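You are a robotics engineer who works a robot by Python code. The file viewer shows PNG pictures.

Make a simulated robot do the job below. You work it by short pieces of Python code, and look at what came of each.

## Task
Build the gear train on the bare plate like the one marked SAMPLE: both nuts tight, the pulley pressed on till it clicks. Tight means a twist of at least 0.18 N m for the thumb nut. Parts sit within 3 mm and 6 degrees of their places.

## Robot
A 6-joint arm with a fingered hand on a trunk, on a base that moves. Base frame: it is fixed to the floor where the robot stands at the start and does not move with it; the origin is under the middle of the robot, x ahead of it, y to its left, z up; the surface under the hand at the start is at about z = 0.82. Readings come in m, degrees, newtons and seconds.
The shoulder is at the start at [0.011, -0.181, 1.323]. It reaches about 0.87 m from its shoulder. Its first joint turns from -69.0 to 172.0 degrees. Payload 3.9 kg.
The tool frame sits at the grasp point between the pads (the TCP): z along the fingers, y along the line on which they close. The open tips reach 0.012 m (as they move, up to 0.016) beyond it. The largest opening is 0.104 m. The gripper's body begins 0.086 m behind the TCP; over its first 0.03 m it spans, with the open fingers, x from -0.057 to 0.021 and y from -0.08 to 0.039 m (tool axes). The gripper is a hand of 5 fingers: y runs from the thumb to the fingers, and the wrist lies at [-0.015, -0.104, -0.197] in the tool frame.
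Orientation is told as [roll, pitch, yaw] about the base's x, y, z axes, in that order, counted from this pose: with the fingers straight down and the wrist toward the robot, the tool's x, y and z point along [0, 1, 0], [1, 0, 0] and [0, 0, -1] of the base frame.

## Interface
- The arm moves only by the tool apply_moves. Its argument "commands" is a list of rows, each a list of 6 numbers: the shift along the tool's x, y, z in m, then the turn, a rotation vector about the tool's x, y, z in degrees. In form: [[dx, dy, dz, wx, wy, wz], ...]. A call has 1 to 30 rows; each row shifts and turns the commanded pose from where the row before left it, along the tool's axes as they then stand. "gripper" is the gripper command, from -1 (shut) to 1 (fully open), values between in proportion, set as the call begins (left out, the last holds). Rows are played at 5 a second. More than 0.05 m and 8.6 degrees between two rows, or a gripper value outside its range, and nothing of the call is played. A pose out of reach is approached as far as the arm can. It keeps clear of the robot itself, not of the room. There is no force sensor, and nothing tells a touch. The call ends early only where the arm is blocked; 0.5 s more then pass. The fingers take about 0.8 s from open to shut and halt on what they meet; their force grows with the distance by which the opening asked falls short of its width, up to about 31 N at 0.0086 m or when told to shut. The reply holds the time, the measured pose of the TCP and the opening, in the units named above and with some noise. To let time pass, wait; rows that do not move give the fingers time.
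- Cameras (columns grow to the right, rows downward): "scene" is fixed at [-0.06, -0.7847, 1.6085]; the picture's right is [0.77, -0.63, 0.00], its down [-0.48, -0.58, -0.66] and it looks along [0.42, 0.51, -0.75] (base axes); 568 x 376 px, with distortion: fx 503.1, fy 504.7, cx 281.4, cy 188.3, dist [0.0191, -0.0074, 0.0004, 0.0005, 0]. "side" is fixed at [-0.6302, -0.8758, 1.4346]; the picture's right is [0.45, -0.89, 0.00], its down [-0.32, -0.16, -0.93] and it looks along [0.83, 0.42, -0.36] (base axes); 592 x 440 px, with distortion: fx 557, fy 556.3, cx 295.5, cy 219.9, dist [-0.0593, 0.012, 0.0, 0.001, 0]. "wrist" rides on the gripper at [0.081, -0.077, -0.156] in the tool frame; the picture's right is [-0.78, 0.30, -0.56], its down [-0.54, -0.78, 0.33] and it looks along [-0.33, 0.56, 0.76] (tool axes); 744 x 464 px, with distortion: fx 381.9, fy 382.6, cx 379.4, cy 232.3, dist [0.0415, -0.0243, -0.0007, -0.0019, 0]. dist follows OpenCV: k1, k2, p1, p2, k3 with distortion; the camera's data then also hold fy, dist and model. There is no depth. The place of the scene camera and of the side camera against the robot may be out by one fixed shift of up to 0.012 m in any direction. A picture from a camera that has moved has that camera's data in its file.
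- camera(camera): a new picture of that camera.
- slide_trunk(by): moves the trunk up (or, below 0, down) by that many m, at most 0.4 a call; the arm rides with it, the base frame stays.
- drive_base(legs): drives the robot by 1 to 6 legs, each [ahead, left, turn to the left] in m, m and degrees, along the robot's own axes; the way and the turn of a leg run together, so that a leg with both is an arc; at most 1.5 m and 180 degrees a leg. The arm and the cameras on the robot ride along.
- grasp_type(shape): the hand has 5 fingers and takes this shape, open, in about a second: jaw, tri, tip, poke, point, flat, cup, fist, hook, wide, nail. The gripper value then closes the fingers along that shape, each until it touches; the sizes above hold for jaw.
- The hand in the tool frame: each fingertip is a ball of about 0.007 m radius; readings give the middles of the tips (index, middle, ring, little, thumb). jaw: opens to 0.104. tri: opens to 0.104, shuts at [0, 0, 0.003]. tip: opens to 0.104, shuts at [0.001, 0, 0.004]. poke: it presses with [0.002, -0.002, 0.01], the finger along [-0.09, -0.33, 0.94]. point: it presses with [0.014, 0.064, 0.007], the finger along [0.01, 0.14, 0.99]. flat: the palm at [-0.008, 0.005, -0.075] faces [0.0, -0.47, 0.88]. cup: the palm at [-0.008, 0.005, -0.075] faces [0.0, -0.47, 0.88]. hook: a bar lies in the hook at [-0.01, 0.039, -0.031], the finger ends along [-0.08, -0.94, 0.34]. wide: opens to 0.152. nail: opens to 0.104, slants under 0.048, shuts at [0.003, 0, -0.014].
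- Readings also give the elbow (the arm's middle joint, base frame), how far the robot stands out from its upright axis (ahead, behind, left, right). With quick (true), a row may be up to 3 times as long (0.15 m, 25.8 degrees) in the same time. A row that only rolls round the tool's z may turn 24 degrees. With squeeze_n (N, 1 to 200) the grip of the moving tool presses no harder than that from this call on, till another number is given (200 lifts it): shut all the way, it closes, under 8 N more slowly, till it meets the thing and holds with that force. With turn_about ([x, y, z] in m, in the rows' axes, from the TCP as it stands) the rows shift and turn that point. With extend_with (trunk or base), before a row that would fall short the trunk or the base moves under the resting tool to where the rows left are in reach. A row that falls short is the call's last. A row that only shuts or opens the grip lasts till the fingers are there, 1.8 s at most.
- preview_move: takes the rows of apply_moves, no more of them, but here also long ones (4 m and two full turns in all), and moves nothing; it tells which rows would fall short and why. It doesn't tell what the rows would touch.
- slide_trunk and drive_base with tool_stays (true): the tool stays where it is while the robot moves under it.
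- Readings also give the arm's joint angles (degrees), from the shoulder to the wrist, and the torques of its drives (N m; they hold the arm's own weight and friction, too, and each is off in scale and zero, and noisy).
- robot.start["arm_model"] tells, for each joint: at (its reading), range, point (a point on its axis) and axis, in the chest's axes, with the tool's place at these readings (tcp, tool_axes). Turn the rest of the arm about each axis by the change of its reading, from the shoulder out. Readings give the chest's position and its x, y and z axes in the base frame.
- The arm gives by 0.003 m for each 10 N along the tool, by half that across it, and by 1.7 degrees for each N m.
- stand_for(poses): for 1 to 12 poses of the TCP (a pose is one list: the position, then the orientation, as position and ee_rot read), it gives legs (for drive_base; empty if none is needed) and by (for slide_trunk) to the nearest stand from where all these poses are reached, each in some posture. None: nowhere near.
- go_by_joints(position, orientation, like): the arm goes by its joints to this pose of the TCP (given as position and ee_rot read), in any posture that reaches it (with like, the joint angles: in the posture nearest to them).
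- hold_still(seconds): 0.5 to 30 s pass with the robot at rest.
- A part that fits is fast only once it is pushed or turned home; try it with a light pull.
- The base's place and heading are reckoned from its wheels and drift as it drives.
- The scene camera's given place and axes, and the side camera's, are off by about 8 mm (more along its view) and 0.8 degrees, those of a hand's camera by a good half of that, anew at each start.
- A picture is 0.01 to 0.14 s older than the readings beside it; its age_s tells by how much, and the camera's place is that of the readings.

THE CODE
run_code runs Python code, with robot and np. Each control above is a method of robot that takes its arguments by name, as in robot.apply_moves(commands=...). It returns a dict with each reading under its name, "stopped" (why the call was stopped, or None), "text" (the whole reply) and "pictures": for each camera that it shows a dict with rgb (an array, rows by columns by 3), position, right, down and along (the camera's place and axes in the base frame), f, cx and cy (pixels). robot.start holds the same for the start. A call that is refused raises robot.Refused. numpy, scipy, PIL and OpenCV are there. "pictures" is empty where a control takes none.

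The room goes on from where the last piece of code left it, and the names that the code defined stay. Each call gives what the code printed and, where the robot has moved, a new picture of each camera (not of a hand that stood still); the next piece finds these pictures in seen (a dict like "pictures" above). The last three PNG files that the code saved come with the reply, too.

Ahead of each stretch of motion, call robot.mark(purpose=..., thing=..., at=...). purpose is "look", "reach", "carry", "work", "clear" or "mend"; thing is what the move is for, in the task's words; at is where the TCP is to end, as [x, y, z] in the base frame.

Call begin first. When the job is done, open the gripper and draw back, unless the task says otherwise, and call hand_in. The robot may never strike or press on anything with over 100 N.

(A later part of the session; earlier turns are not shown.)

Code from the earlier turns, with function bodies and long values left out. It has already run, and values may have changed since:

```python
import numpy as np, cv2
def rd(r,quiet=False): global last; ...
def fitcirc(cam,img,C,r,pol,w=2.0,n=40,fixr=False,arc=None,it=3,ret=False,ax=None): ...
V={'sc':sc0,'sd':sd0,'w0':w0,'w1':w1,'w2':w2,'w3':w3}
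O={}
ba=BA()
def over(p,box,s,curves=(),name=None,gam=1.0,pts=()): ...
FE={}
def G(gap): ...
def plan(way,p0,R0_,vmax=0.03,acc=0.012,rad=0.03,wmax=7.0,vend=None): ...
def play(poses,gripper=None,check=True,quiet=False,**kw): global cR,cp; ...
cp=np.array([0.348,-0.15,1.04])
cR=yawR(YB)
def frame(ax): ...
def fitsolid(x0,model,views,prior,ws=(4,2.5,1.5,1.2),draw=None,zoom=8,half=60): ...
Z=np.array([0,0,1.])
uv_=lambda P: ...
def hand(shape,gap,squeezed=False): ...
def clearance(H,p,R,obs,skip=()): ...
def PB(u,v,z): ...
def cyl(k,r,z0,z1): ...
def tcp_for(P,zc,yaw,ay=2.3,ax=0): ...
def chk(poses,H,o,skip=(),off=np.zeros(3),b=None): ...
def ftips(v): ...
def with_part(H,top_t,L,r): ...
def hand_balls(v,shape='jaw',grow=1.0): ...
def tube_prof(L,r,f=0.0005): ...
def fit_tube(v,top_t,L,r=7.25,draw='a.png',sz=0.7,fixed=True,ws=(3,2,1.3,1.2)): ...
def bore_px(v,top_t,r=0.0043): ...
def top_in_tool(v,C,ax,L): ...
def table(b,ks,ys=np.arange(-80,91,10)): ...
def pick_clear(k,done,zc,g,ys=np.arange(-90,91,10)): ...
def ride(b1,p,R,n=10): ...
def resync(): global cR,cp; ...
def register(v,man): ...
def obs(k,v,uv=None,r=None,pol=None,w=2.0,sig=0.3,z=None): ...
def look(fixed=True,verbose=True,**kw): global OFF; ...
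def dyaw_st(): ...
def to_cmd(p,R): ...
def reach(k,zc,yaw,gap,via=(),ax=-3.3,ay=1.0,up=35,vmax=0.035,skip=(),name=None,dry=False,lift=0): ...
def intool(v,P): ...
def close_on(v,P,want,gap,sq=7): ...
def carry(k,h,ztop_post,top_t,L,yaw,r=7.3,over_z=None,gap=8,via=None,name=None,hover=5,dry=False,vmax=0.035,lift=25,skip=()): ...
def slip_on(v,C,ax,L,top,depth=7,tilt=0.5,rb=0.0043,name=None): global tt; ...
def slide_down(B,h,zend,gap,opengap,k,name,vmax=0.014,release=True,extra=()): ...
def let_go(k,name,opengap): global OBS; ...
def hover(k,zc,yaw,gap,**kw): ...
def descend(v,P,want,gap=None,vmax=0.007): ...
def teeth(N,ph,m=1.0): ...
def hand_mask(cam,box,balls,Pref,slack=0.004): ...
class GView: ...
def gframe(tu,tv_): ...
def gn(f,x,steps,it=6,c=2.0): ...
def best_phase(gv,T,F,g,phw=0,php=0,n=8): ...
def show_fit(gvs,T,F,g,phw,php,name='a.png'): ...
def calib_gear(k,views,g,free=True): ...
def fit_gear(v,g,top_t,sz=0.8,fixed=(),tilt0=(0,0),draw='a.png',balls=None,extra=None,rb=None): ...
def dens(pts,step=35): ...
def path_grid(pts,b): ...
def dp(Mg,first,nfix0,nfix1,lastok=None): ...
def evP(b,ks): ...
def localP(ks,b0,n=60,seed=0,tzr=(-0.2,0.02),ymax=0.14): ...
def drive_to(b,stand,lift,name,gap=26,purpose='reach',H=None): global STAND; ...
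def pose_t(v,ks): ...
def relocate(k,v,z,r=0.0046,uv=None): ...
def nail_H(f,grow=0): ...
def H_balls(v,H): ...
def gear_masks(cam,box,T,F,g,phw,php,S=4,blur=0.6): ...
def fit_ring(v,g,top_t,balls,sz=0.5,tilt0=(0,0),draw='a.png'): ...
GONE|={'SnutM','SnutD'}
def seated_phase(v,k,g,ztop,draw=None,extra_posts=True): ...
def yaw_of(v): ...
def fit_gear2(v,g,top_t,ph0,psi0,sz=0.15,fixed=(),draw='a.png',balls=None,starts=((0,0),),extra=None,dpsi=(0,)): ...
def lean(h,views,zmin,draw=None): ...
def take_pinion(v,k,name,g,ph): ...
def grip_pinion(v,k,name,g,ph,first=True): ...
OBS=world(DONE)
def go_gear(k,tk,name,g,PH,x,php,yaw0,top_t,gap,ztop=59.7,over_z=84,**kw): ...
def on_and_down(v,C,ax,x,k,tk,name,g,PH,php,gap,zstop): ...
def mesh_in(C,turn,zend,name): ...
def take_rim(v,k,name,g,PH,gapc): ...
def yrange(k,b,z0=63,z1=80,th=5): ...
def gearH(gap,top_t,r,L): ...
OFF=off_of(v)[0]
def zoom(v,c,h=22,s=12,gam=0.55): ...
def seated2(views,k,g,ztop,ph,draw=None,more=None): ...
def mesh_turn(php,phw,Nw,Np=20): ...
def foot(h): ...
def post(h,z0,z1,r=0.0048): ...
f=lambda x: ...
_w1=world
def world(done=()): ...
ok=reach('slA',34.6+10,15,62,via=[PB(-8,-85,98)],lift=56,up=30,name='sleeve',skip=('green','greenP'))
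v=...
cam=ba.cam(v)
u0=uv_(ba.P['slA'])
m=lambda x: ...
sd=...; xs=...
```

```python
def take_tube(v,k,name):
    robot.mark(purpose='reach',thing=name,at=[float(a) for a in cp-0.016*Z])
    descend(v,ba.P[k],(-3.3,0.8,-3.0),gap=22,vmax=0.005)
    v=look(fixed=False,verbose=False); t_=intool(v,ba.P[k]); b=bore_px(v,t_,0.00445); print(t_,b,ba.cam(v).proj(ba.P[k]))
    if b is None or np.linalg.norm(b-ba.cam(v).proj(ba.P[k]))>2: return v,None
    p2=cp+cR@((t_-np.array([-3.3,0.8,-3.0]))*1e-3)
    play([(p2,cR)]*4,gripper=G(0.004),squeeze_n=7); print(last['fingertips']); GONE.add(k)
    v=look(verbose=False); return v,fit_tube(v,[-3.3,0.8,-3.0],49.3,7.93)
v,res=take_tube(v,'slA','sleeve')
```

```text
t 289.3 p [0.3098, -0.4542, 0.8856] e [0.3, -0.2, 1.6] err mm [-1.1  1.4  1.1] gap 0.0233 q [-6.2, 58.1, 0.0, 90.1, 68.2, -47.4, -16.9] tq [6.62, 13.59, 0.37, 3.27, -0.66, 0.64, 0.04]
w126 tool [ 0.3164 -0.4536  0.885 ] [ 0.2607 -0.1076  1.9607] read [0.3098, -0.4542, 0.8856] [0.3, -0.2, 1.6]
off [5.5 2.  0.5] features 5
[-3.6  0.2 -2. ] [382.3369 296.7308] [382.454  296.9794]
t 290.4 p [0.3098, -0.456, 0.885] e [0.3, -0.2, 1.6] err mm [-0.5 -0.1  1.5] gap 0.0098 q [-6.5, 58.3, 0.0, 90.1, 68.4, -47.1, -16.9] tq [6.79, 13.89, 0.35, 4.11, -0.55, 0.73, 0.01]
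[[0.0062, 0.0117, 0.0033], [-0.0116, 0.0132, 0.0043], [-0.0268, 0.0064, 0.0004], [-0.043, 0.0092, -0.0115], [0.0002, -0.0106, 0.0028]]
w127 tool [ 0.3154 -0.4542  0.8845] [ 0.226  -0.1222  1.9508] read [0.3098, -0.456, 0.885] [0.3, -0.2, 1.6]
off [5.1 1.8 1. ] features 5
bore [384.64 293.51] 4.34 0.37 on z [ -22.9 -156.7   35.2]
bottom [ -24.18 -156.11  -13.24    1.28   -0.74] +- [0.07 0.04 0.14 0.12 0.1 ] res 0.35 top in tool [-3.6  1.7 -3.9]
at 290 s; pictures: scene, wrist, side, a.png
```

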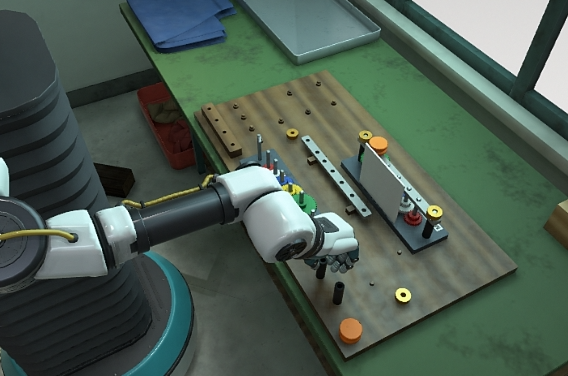

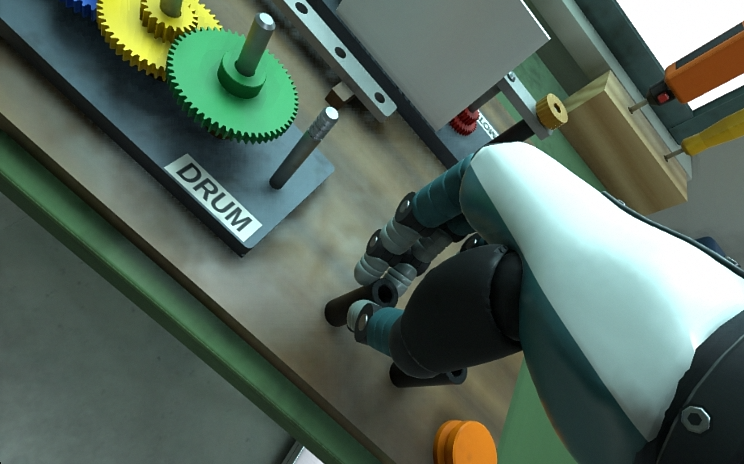

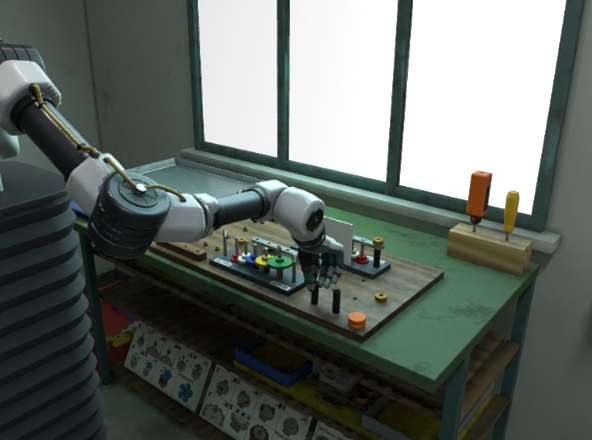

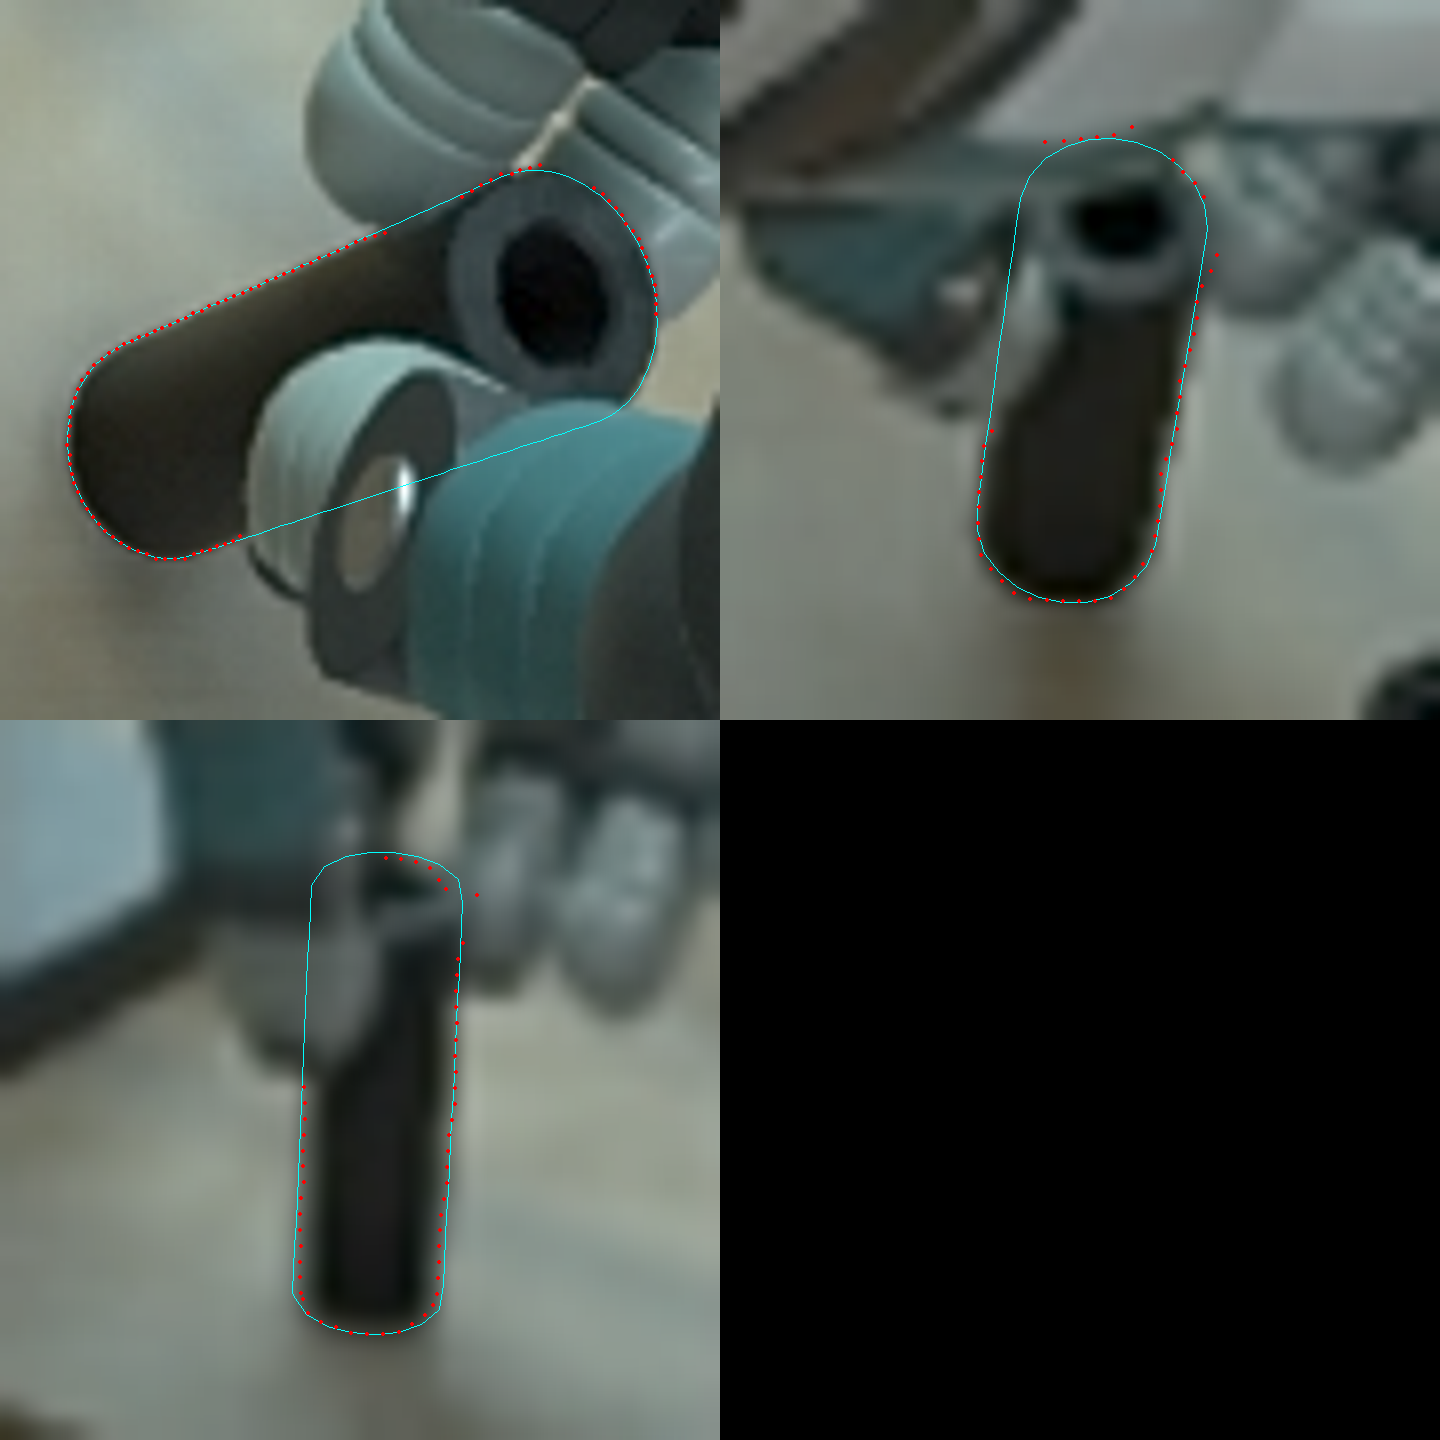

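```python
ttS=np.array([-3.5,1.3,-2.9]); LS=49.3
if carry('slA','studD',68,ttS,LS,-12,r=7.95,over_z=80,gap=10,name='sleeve',lift=40,vmax=0.03):
    v=look(); print(last['fingertips']); C,ax=fit_tube(v,ttS,LS,7.93,sz=0.4); print(uv_(ba.P['studD']))
```

```text
rows 10 clear (27.6, 'ring', 'slB') at 0 ik min 18 at 4
t 293.2 p [0.3511, -0.3855, 0.9713] e [0.2, -0.1, -25.0] err mm [-2.   0.1  0.6] gap 0.0083 q [-1.7, 49.0, 0.0, 112.0, 31.2, -70.2, 32.2] tq [7.55, 11.07, 0.26, 4.95, -1.21, 0.51, 0.01]
w128 dpose [-0.13 -0.21  0.69] [ 0.061  0.087 -0.003] b1:0.04 b2:0.04 b3:0.01 b4:0.08 b5:0.05 b6:0.09 drum:0.03
w128 tool [ 0.357  -0.3834  0.972 ] [  0.2442   0.034  -24.576 ] read [0.3511, -0.3855, 0.9713] [0.2, -0.1, -25.0]
off [3.9 2.2 1.3] features 7
[[0.0061, 0.0097, 0.004], [-0.0116, 0.0132, 0.0043], [-0.0272, 0.0058, 0.0003], [-0.0429, 0.0084, -0.0116], [0.0002, -0.0106, 0.0028]]
bore [385.01 294.8 ] 4.21 0.25 on z [ -0.  -79.8 122.6]
bottom [ -1.28 -80.4   73.44   1.62   0.18] +- [0.05 0.07 0.14 0.1  0.15] res 0.36 top in tool [-4.5  1.7 -3.1]
[  0.7 -79.2  68.1]
at 293 s; pictures: scene, wrist, side, a.png
```

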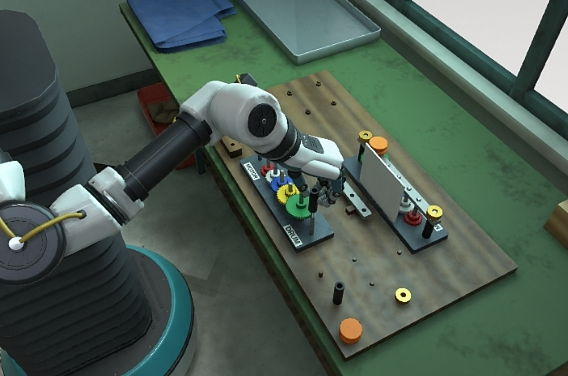

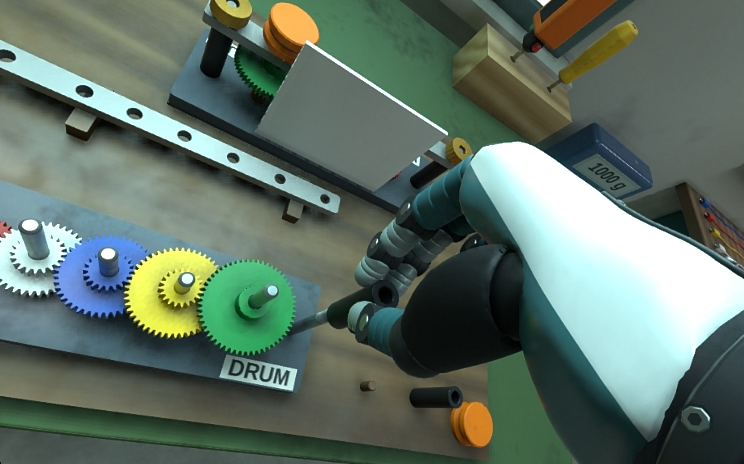

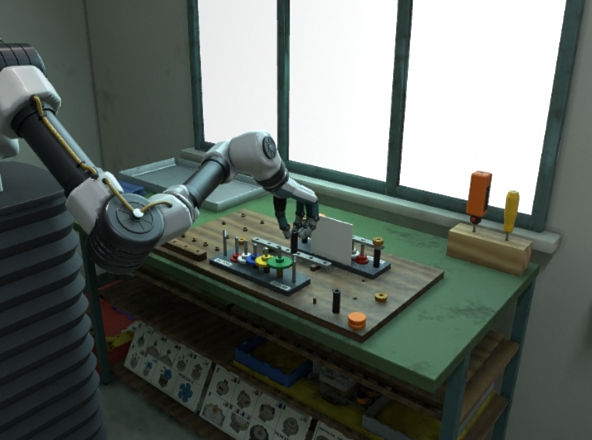

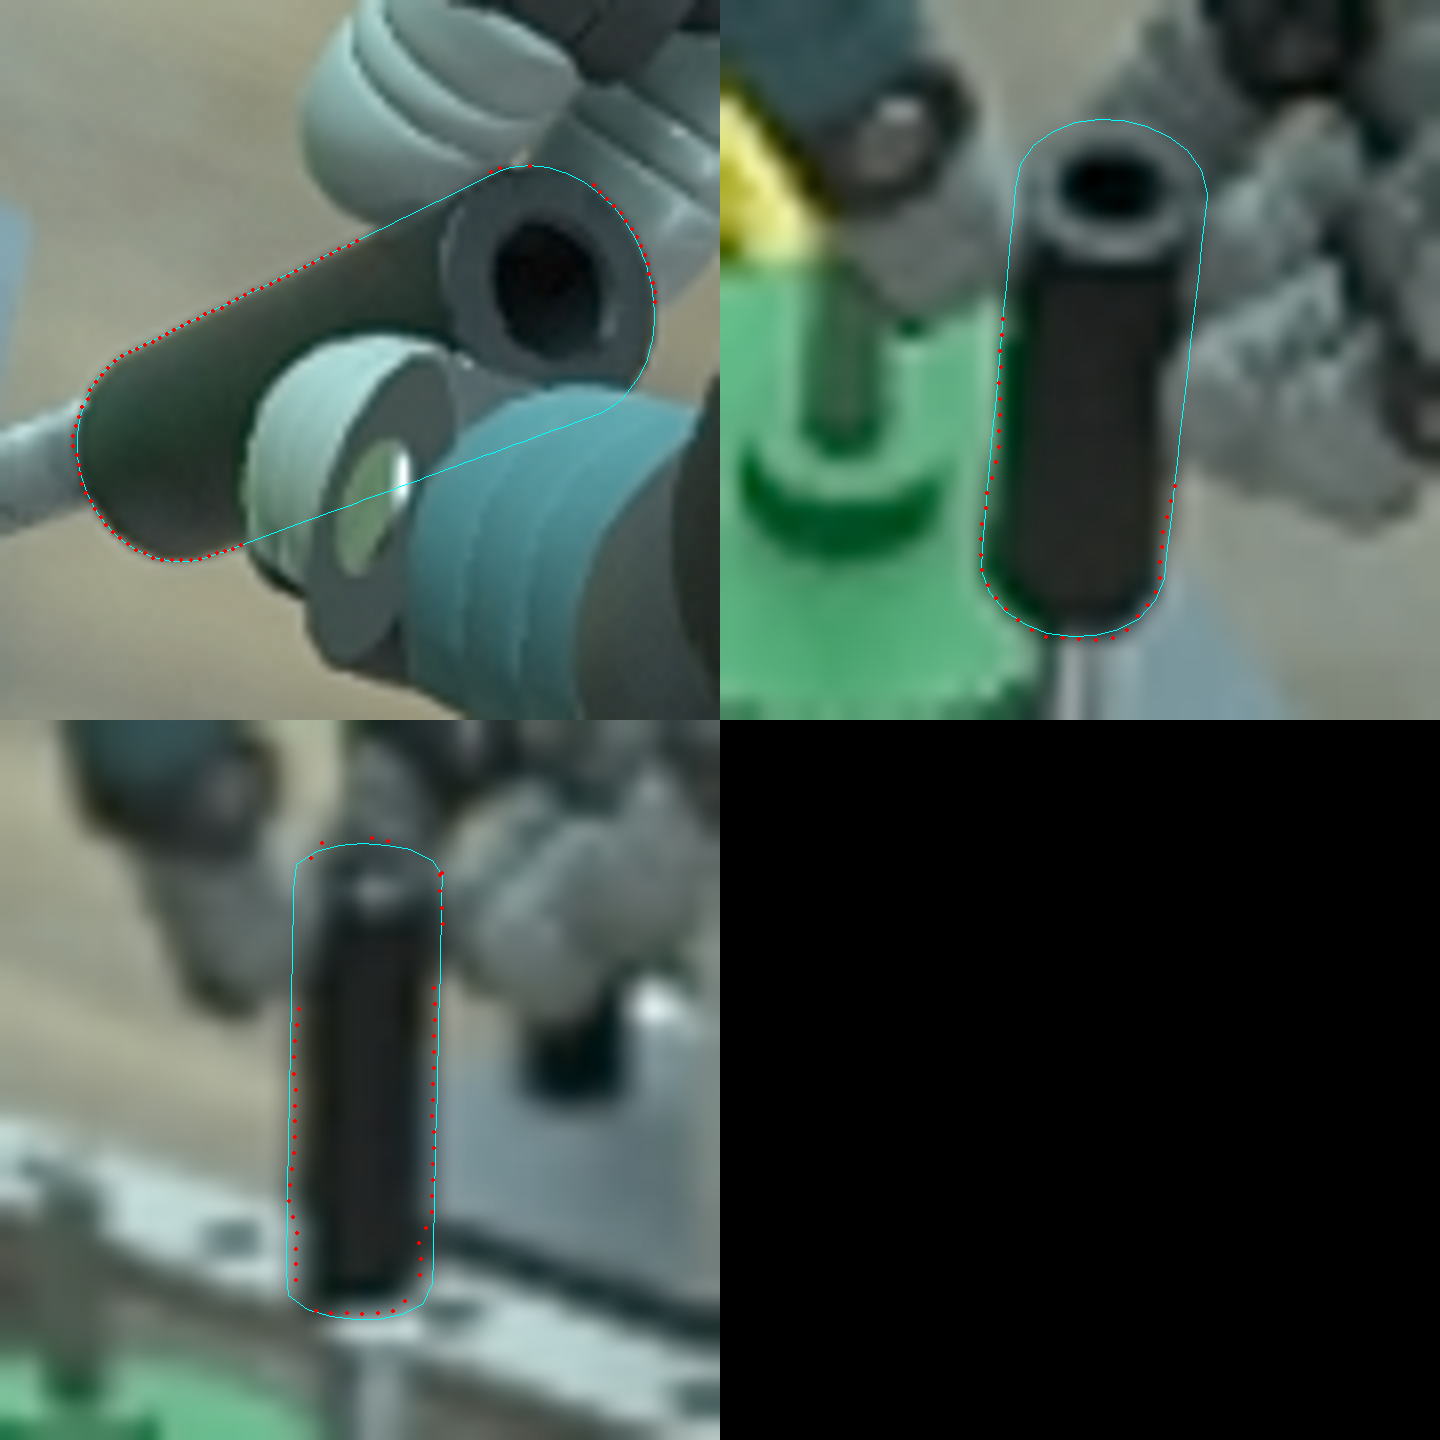

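```python
v,ok,B=slip_on(v,C,ax,LS,ba.P['studD'],depth=8,tilt=0.3,rb=0.00435,name='sleeve'); print(ok)
if ok:
    t=uv_(ba.P['studD']); poses=plan([(cp-(B[2]-2.5)*1e-3*Z,cR)],cp,cR,vmax=0.014,acc=0.005)
    for gp in (10,20): chk(poses,hand('jaw',gp,gp<15),OBS,skip=('slA','studD'),off=OFF)
    over(V[v],(290,250,430,360),8,[],'b.png',gam=0.6)
```

```text
w129 tool [ 0.3585 -0.3833  0.9575] [  0.1696  -0.2748 -25.1044] read [0.3537, -0.3862, 0.9575] [0.1, -0.4, -25.3]
off [3.6 1.5 0.1] features 8
bore px [385.0322 294.7867] [385.2388 294.    ] bottom now [  1.5 -79.8  59. ] [[0.0061, 0.0097, 0.004], [-0.0116, 0.0132, 0.0043], [-0.0272, 0.0058, 0.0003], [-0.0429, 0.0084, -0.0116], [0.0002, -0.0106, 0.0028]]
True
rows 7 clear (3.3, 'thumb', 'green') at 6 ik min 36 at 0
rows 7 clear (3.8, 'thumb', 'green') at 6 ik min 36 at 0
at 294 s; pictures: scene, wrist, side, b.png
```

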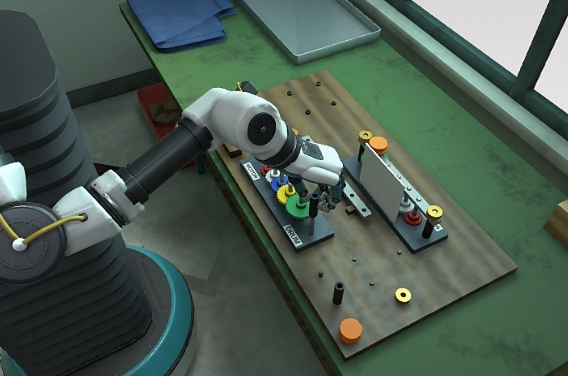

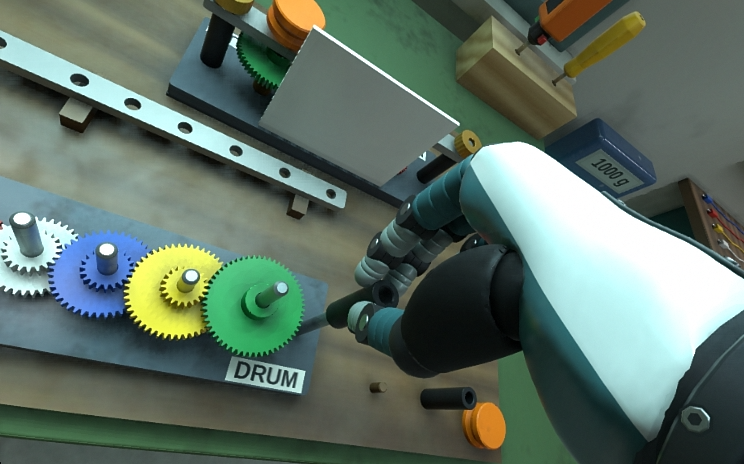

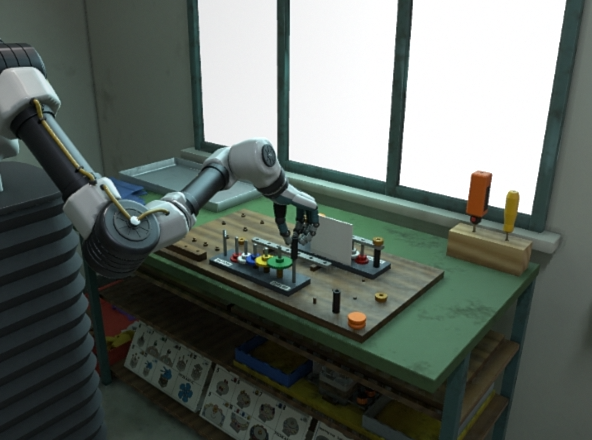

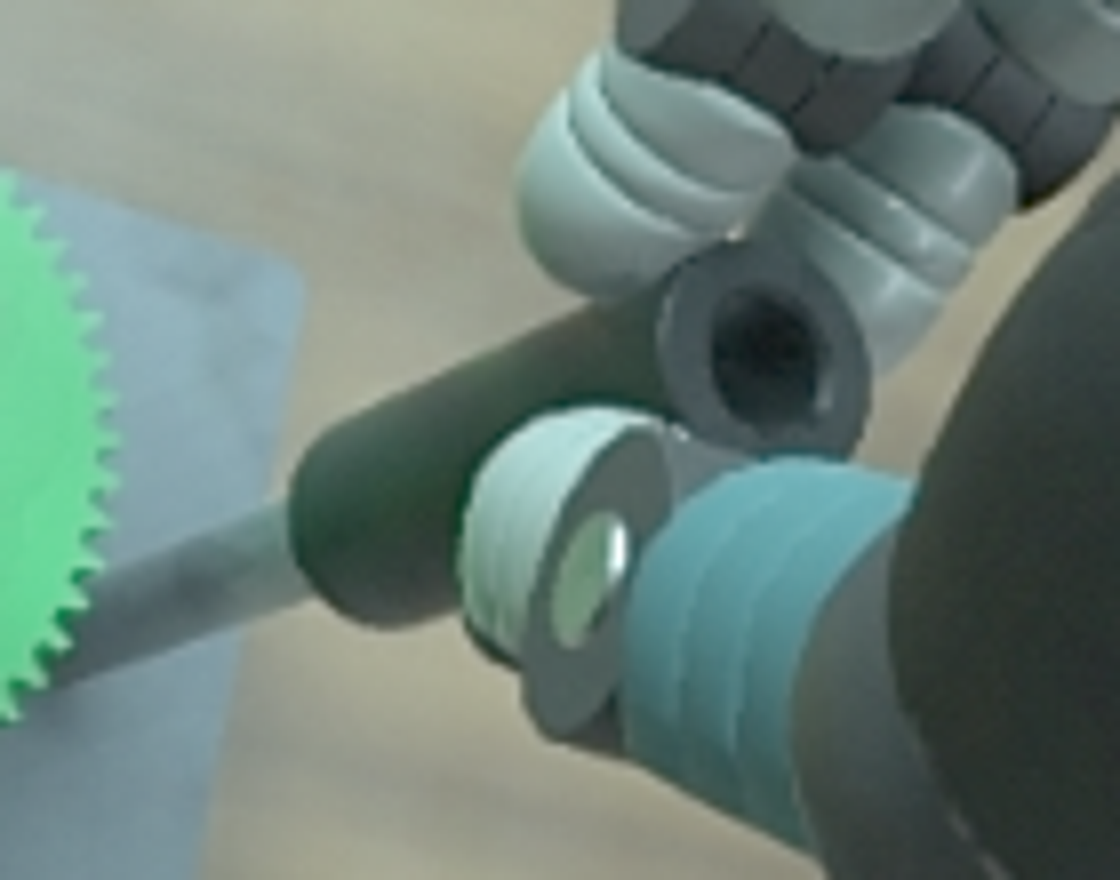

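```python
v=slide_down(B,'studD',2.0,10,20,'slA','sleeve',extra=('studD',))
v=look(fixed=False); over(V[v],(290,230,450,360),7,[],'b.png',gam=0.6)
o=fitcirc(ba.cam(v),V[v],PB(0.7,-79.2,49),0.0079,-1,w=3,n=40); print(o and (o[0],o[1],o[2],uv_(o[4])))
```

```text
rows 7 clear (2.8, 'index', 'green') at 6 ik min 36 at 0
rows 7 clear (3.4, 'thumb', 'green') at 6 ik min 36 at 0
t 296.2 p [0.3526, -0.3842, 0.9018] e [0.1, -0.5, -25.3] err mm [-2.   0.3  1.4] gap 0.0083 q [-2.1, 38.7, 0.0, 103.6, 23.5, -63.7, 25.6] tq [6.59, 9.18, 0.25, 6.2, -0.92, 0.49, -0.02]
w130 tool [ 0.3578 -0.3821  0.9016] [  0.1444  -0.3636 -25.0737] read [0.3526, -0.3842, 0.9018] [0.1, -0.5, -25.3]
off [3.1 2.3 1.2] features 8
top now [  0.5 -78.8  52.5] [386.7132 292.2457] [[0.0043, 0.0093, 0.0039], [-0.0116, 0.0132, 0.0043], [-0.0272, 0.0058, 0.0003], [-0.0429, 0.0084, -0.0116], [0.0002, -0.0106, 0.0028]]
w131 dpose [ 0.96 -1.33  1.15] [ 0.059  0.019 -0.073] b2:0.03 b3:0.04 b4:0.03 b5:0.04 b6:0.09 drum:0.02 slB:0.05 SnutM:0.06
w131 tool [ 0.3574 -0.382   0.9016] [  0.1561  -0.3365 -25.0796] read [0.3523, -0.3841, 0.9018] [0.1, -0.4, -25.3]
off [2.8 2.4 1.2] features 8
(array([382.6351, 294.6959]), np.float64(0.008023430557998782), 0.31229453713138455, array([  1. , -79. ,  49.1]))
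at 297 s; pictures: scene, wrist, side, b.png
```

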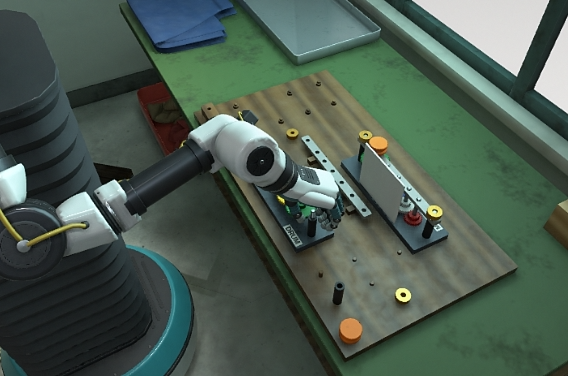

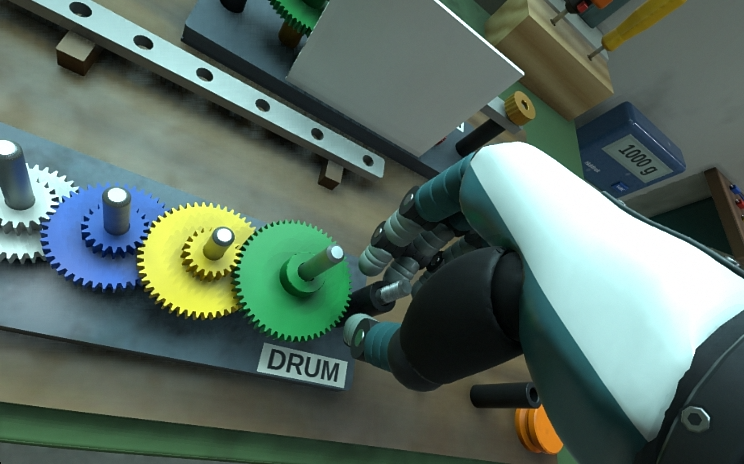

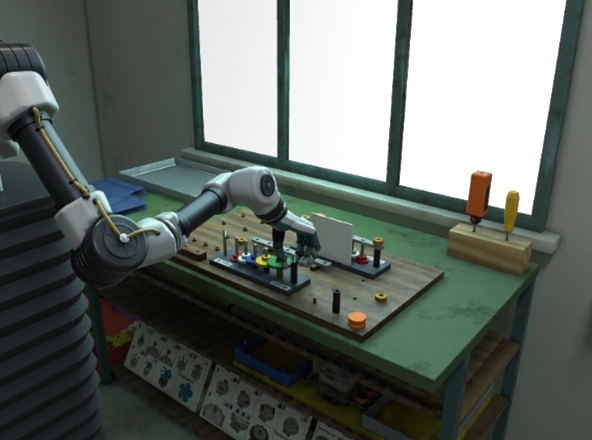

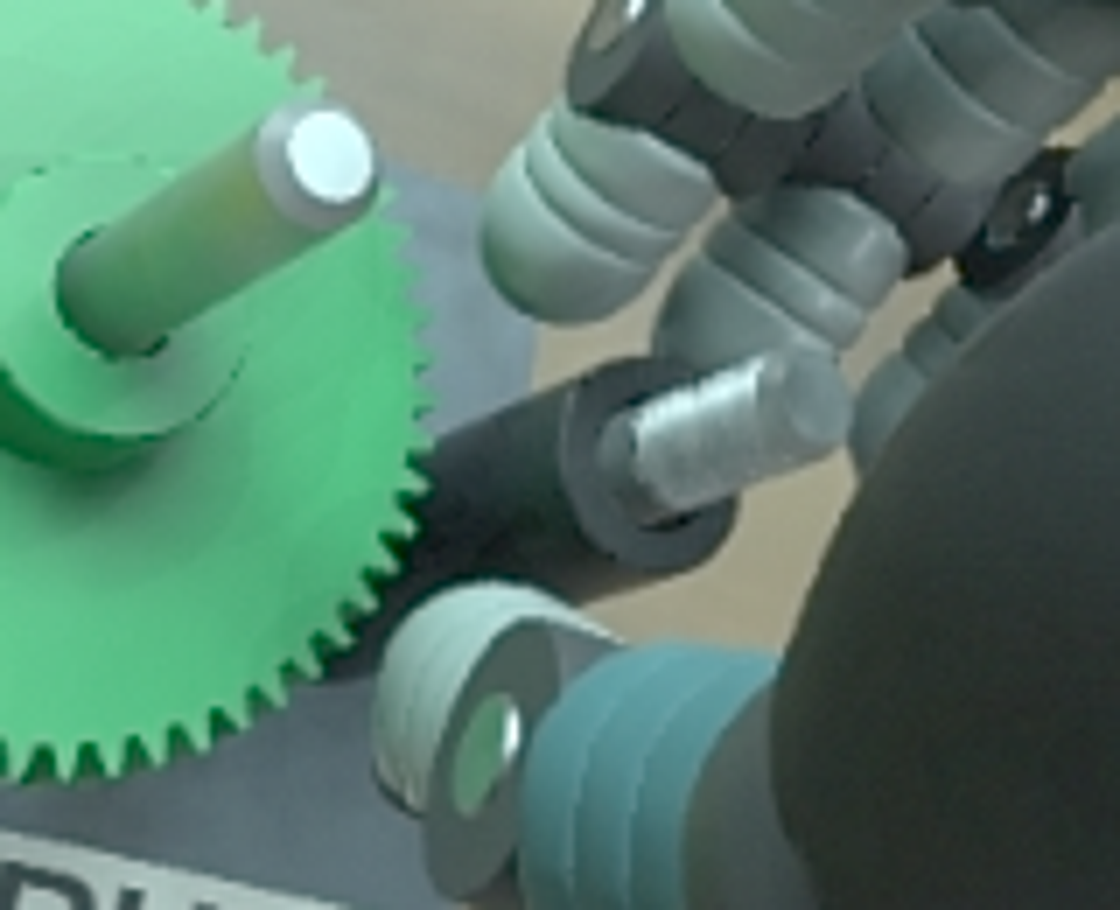

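```python
ok=reach('slB',34.6+10,15,22,via=[PB(-6,-120,92)],lift=42,up=28,name='sleeve',skip=('green','slA','studD'))
if ok:
    v=look(); o=obs('slB',v,w=2.5); ba.solve(0); print(intool(v,ba.P['slB']),[k for k,vv in O if vv==v])
```

```text
rows 12 clear (20.7, 'thumb', 'greenP') at 0 ik min 35 at 7
t 300.7 p [0.2981, -0.5104, 0.8987] e [-0.1, -0.3, 1.8] err mm [-2.1 -0.4 -0.4] gap 0.0219 q [-1.1, 61.6, 0.0, 79.7, 79.0, -49.6, -29.0] tq [6.72, 16.18, 0.14, 4.24, -0.39, 0.69, 0.11]
w132 dpose [ 1.22 -1.07  0.38] [-0.067 -0.081 -0.017] b6:0.05 studD:0.01 pg7:0.07 SnutM:0.02
w132 tool [ 0.3043 -0.5096  0.8994] [-0.1222 -0.1127  2.1482] read [0.2981, -0.5104, 0.8987] [-0.1, -0.3, 1.8]
off [4.1 0.4 0.2] features 4
slB w132 [363.72 299.54] d [-0.04 -0.82] r 4.60 rms 0.41 s 15 [ -22.9 -211.3   34.7]
he [2.2   5.25  1.41  0.243 0.107 0.006] +- [0.13  0.13  0.23  0.021 0.021 0.023]
[-1.4  0.9 12.6] ['b6', 'studD', 'pg7', 'SnutM', 'slB']
at 301 s; pictures: scene, wrist, side
```

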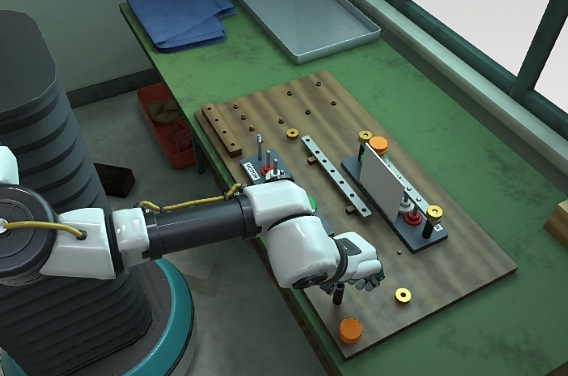

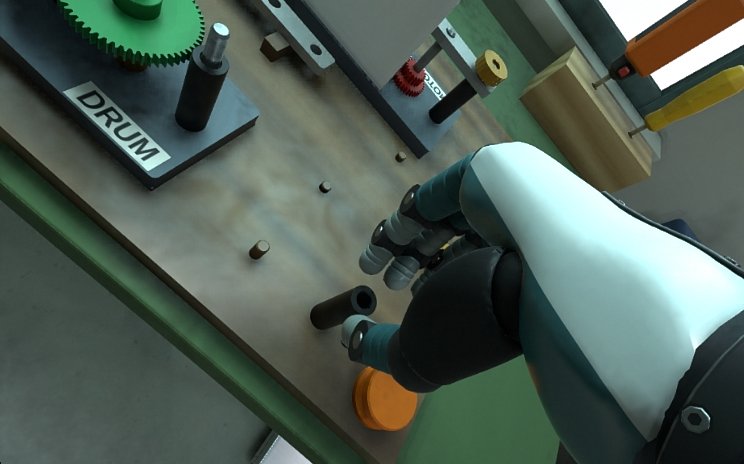

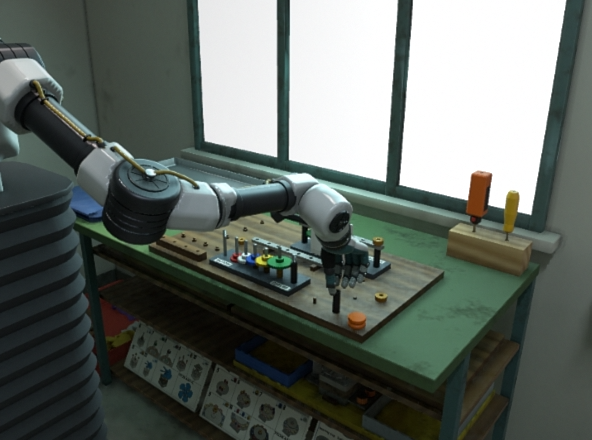

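```python
vPul=[ 'w128','w129',v]
v,res=take_tube(v,'slB','sleeve')
```

```text
t 301.8 p [0.2986, -0.5086, 0.8825] e [0.0, -0.2, 1.8] err mm [-1.7 -0.5 -1. ] gap 0.0219 q [0.0, 59.0, 0.0, 77.9, 77.5, -49.9, -30.8] tq [6.43, 15.43, 0.29, 4.2, -0.4, 0.65, -0.02]
w133 tool [ 0.3041 -0.5068  0.8832] [ 0.0323 -0.0801  2.2442] read [0.2986, -0.5086, 0.8825] [0.0, -0.2, 1.8]
off [ 3.9  1.3 -0.3] features 3
[-4.2  0.7 -3.8] [385.2179 295.6887] [385.7012 295.9665]
t 303.1 p [0.2983, -0.5091, 0.8835] e [0.0, -0.2, 1.8] err mm [-1.9 -0.1 -0.8] gap 0.0085 q [0.1, 59.1, 0.0, 77.8, 77.5, -50.1, -30.8] tq [6.88, 15.27, 0.39, 4.27, -0.45, 0.64, 0.06]
[[0.0063, 0.009, 0.0038], [-0.0122, 0.0113, 0.0038], [-0.0272, 0.0046, 0.0018], [-0.0417, 0.0066, -0.0124], [0.0001, -0.0124, 0.0033]]
w134 tool [ 0.3043 -0.5072  0.8839] [-0.0366 -0.1021  2.1448] read [0.2983, -0.5091, 0.8835] [0.0, -0.2, 1.8]
off [ 4.1  1.8 -0.4] features 3
bore [385.66 296.39] 4.35 0.4 on z [ -22.6 -212.2   34.7]
bottom [ -23.64 -211.45  -14.11    1.17   -1.07] +- [0.07 0.04 0.14 0.12 0.1 ] res 0.33 top in tool [-4.8  0.9 -3.6]
at 303 s; pictures: scene, wrist, side, a.png
```

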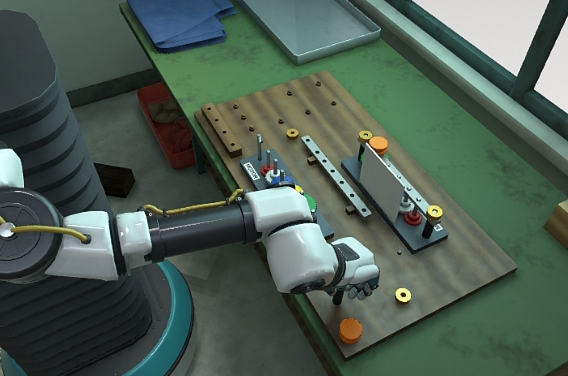

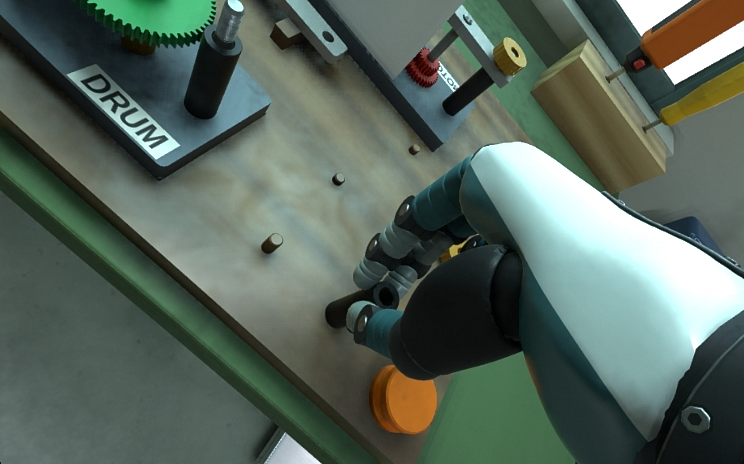

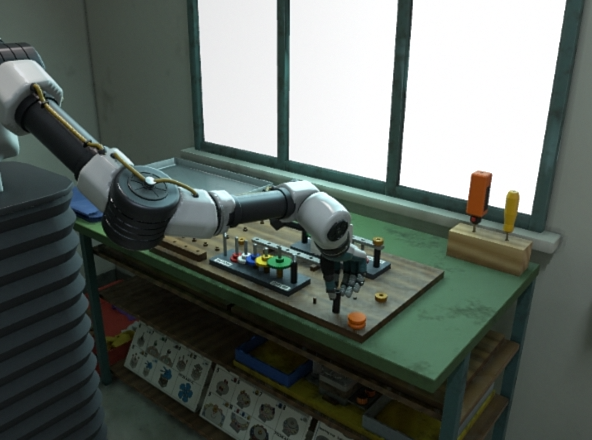

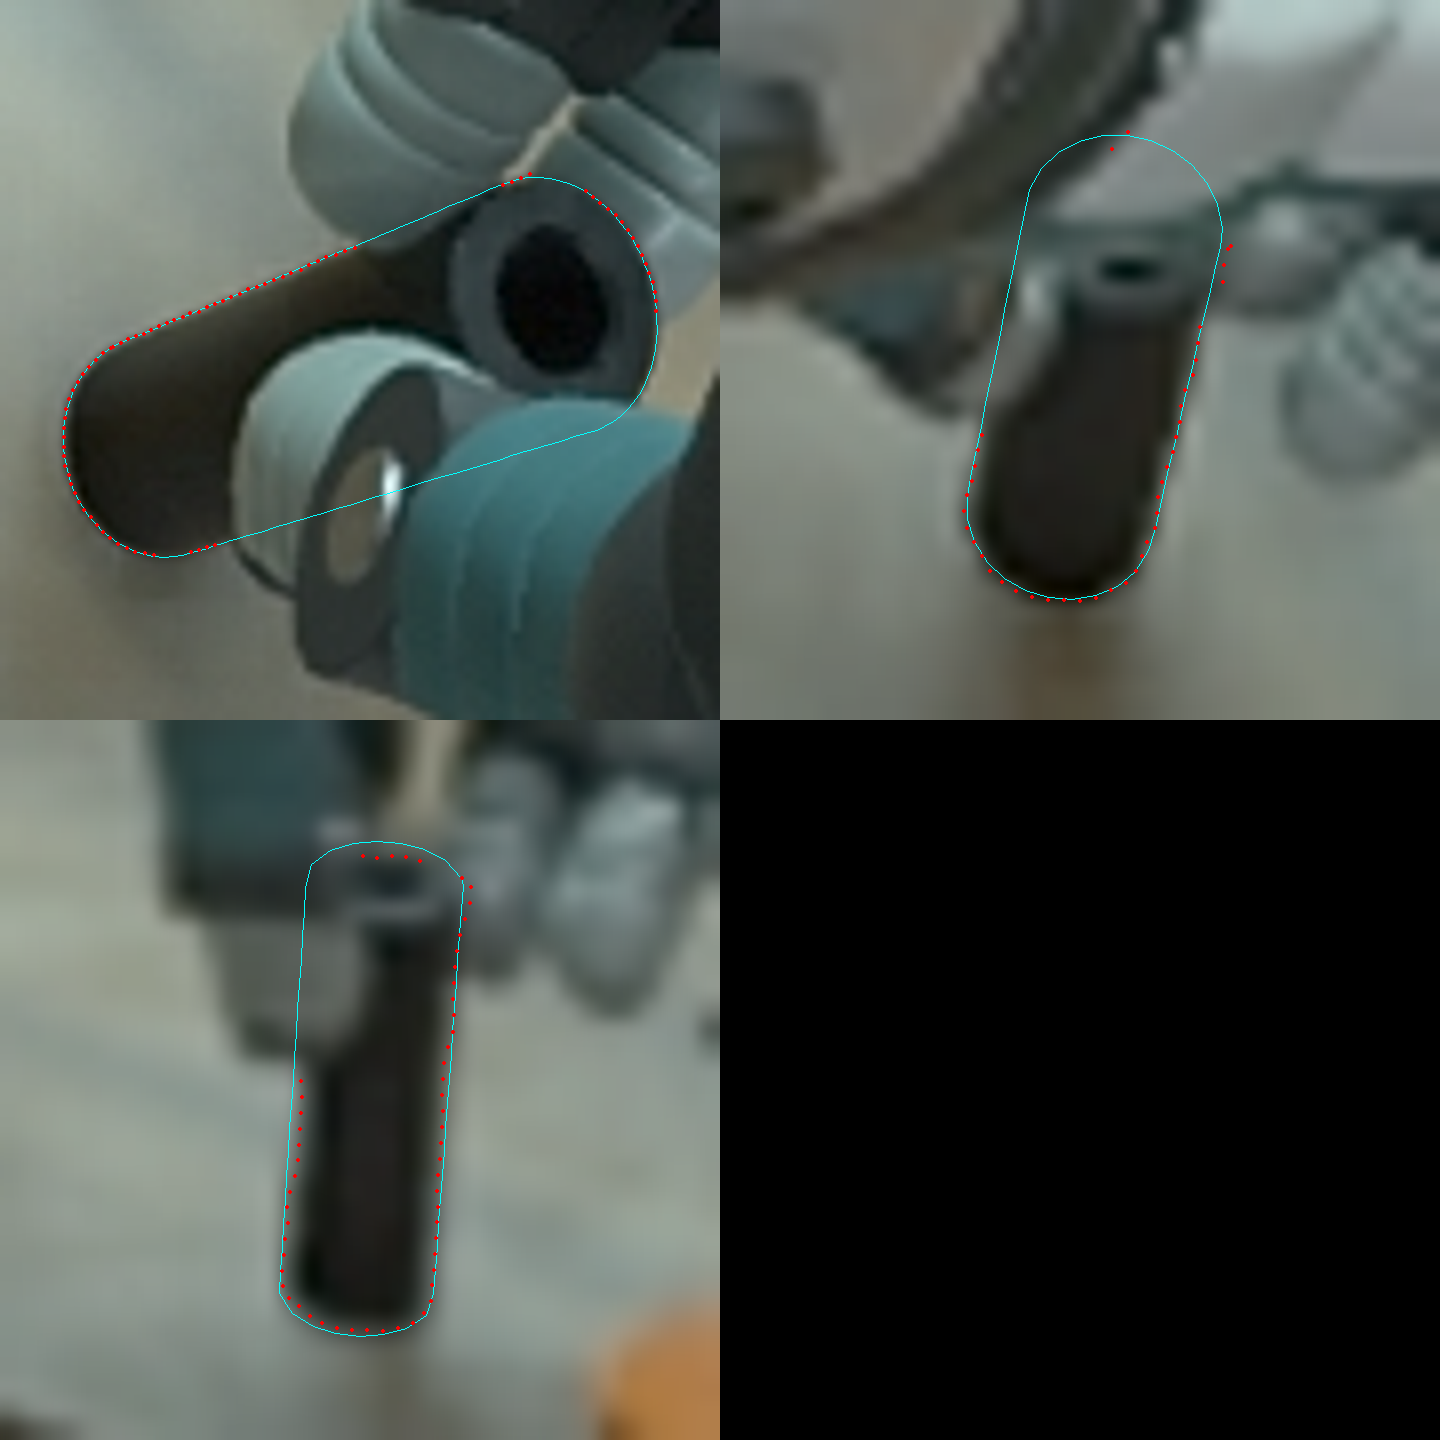

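```python
ttS=np.array([-4.6,0.9,-3.2])
if carry('slB','studM',68,ttS,LS,36,r=7.95,over_z=88,gap=10,name='sleeve',lift=45,vmax=0.038):
    v=look(); print(last['fingertips']); C,ax=fit_tube(v,ttS,LS,7.93,sz=0.4); print(uv_(ba.P['studM']))
```

```text
rows 16 clear (12.7, 'part', 'drum') at 7 ik min 19 at 4
t 307.6 p [0.3963, -0.1757, 0.9725] e [0.2, -0.2, 22.9] err mm [-2.4 -1.2  0.6] gap 0.0086 q [11.1, 14.7, 0.0, 119.4, 33.3, -94.2, -18.9] tq [10.26, 3.08, 0.53, 6.45, -0.44, 0.61, -0.06]
w135 dpose [ 0.56 -0.48 -0.21] [-0.036 -0.047  0.094] b3:0.15 b4:0.02 b5:0.00 nutA:0.18 r1:0.02 r2:0.10 r3:0.07 r4:0.05
w135 tool [ 0.4018 -0.1731  0.9719] [ 0.228  -0.1784 23.2577] read [0.3963, -0.1757, 0.9725] [0.2, -0.2, 22.9]
off [3.1 1.4 0.1] features 8
[[0.0059, 0.0075, 0.0033], [-0.0108, 0.012, 0.0033], [-0.027, 0.0041, -0.0001], [-0.0417, 0.0066, -0.0124], [0.0014, -0.0122, 0.0029]]
bore [385.78 297.65] 4.76 0.29 on z [ -0.3 135.7 122.9]
bottom [ -0.46 136.09  74.66  -0.83  -0.31] +- [0.1  0.03 0.19 0.13 0.08] res 0.35 top in tool [-4.2 -0.4 -4.4]
[ -1.1 137.   68.1]
at 308 s; pictures: scene, wrist, side, a.png
```

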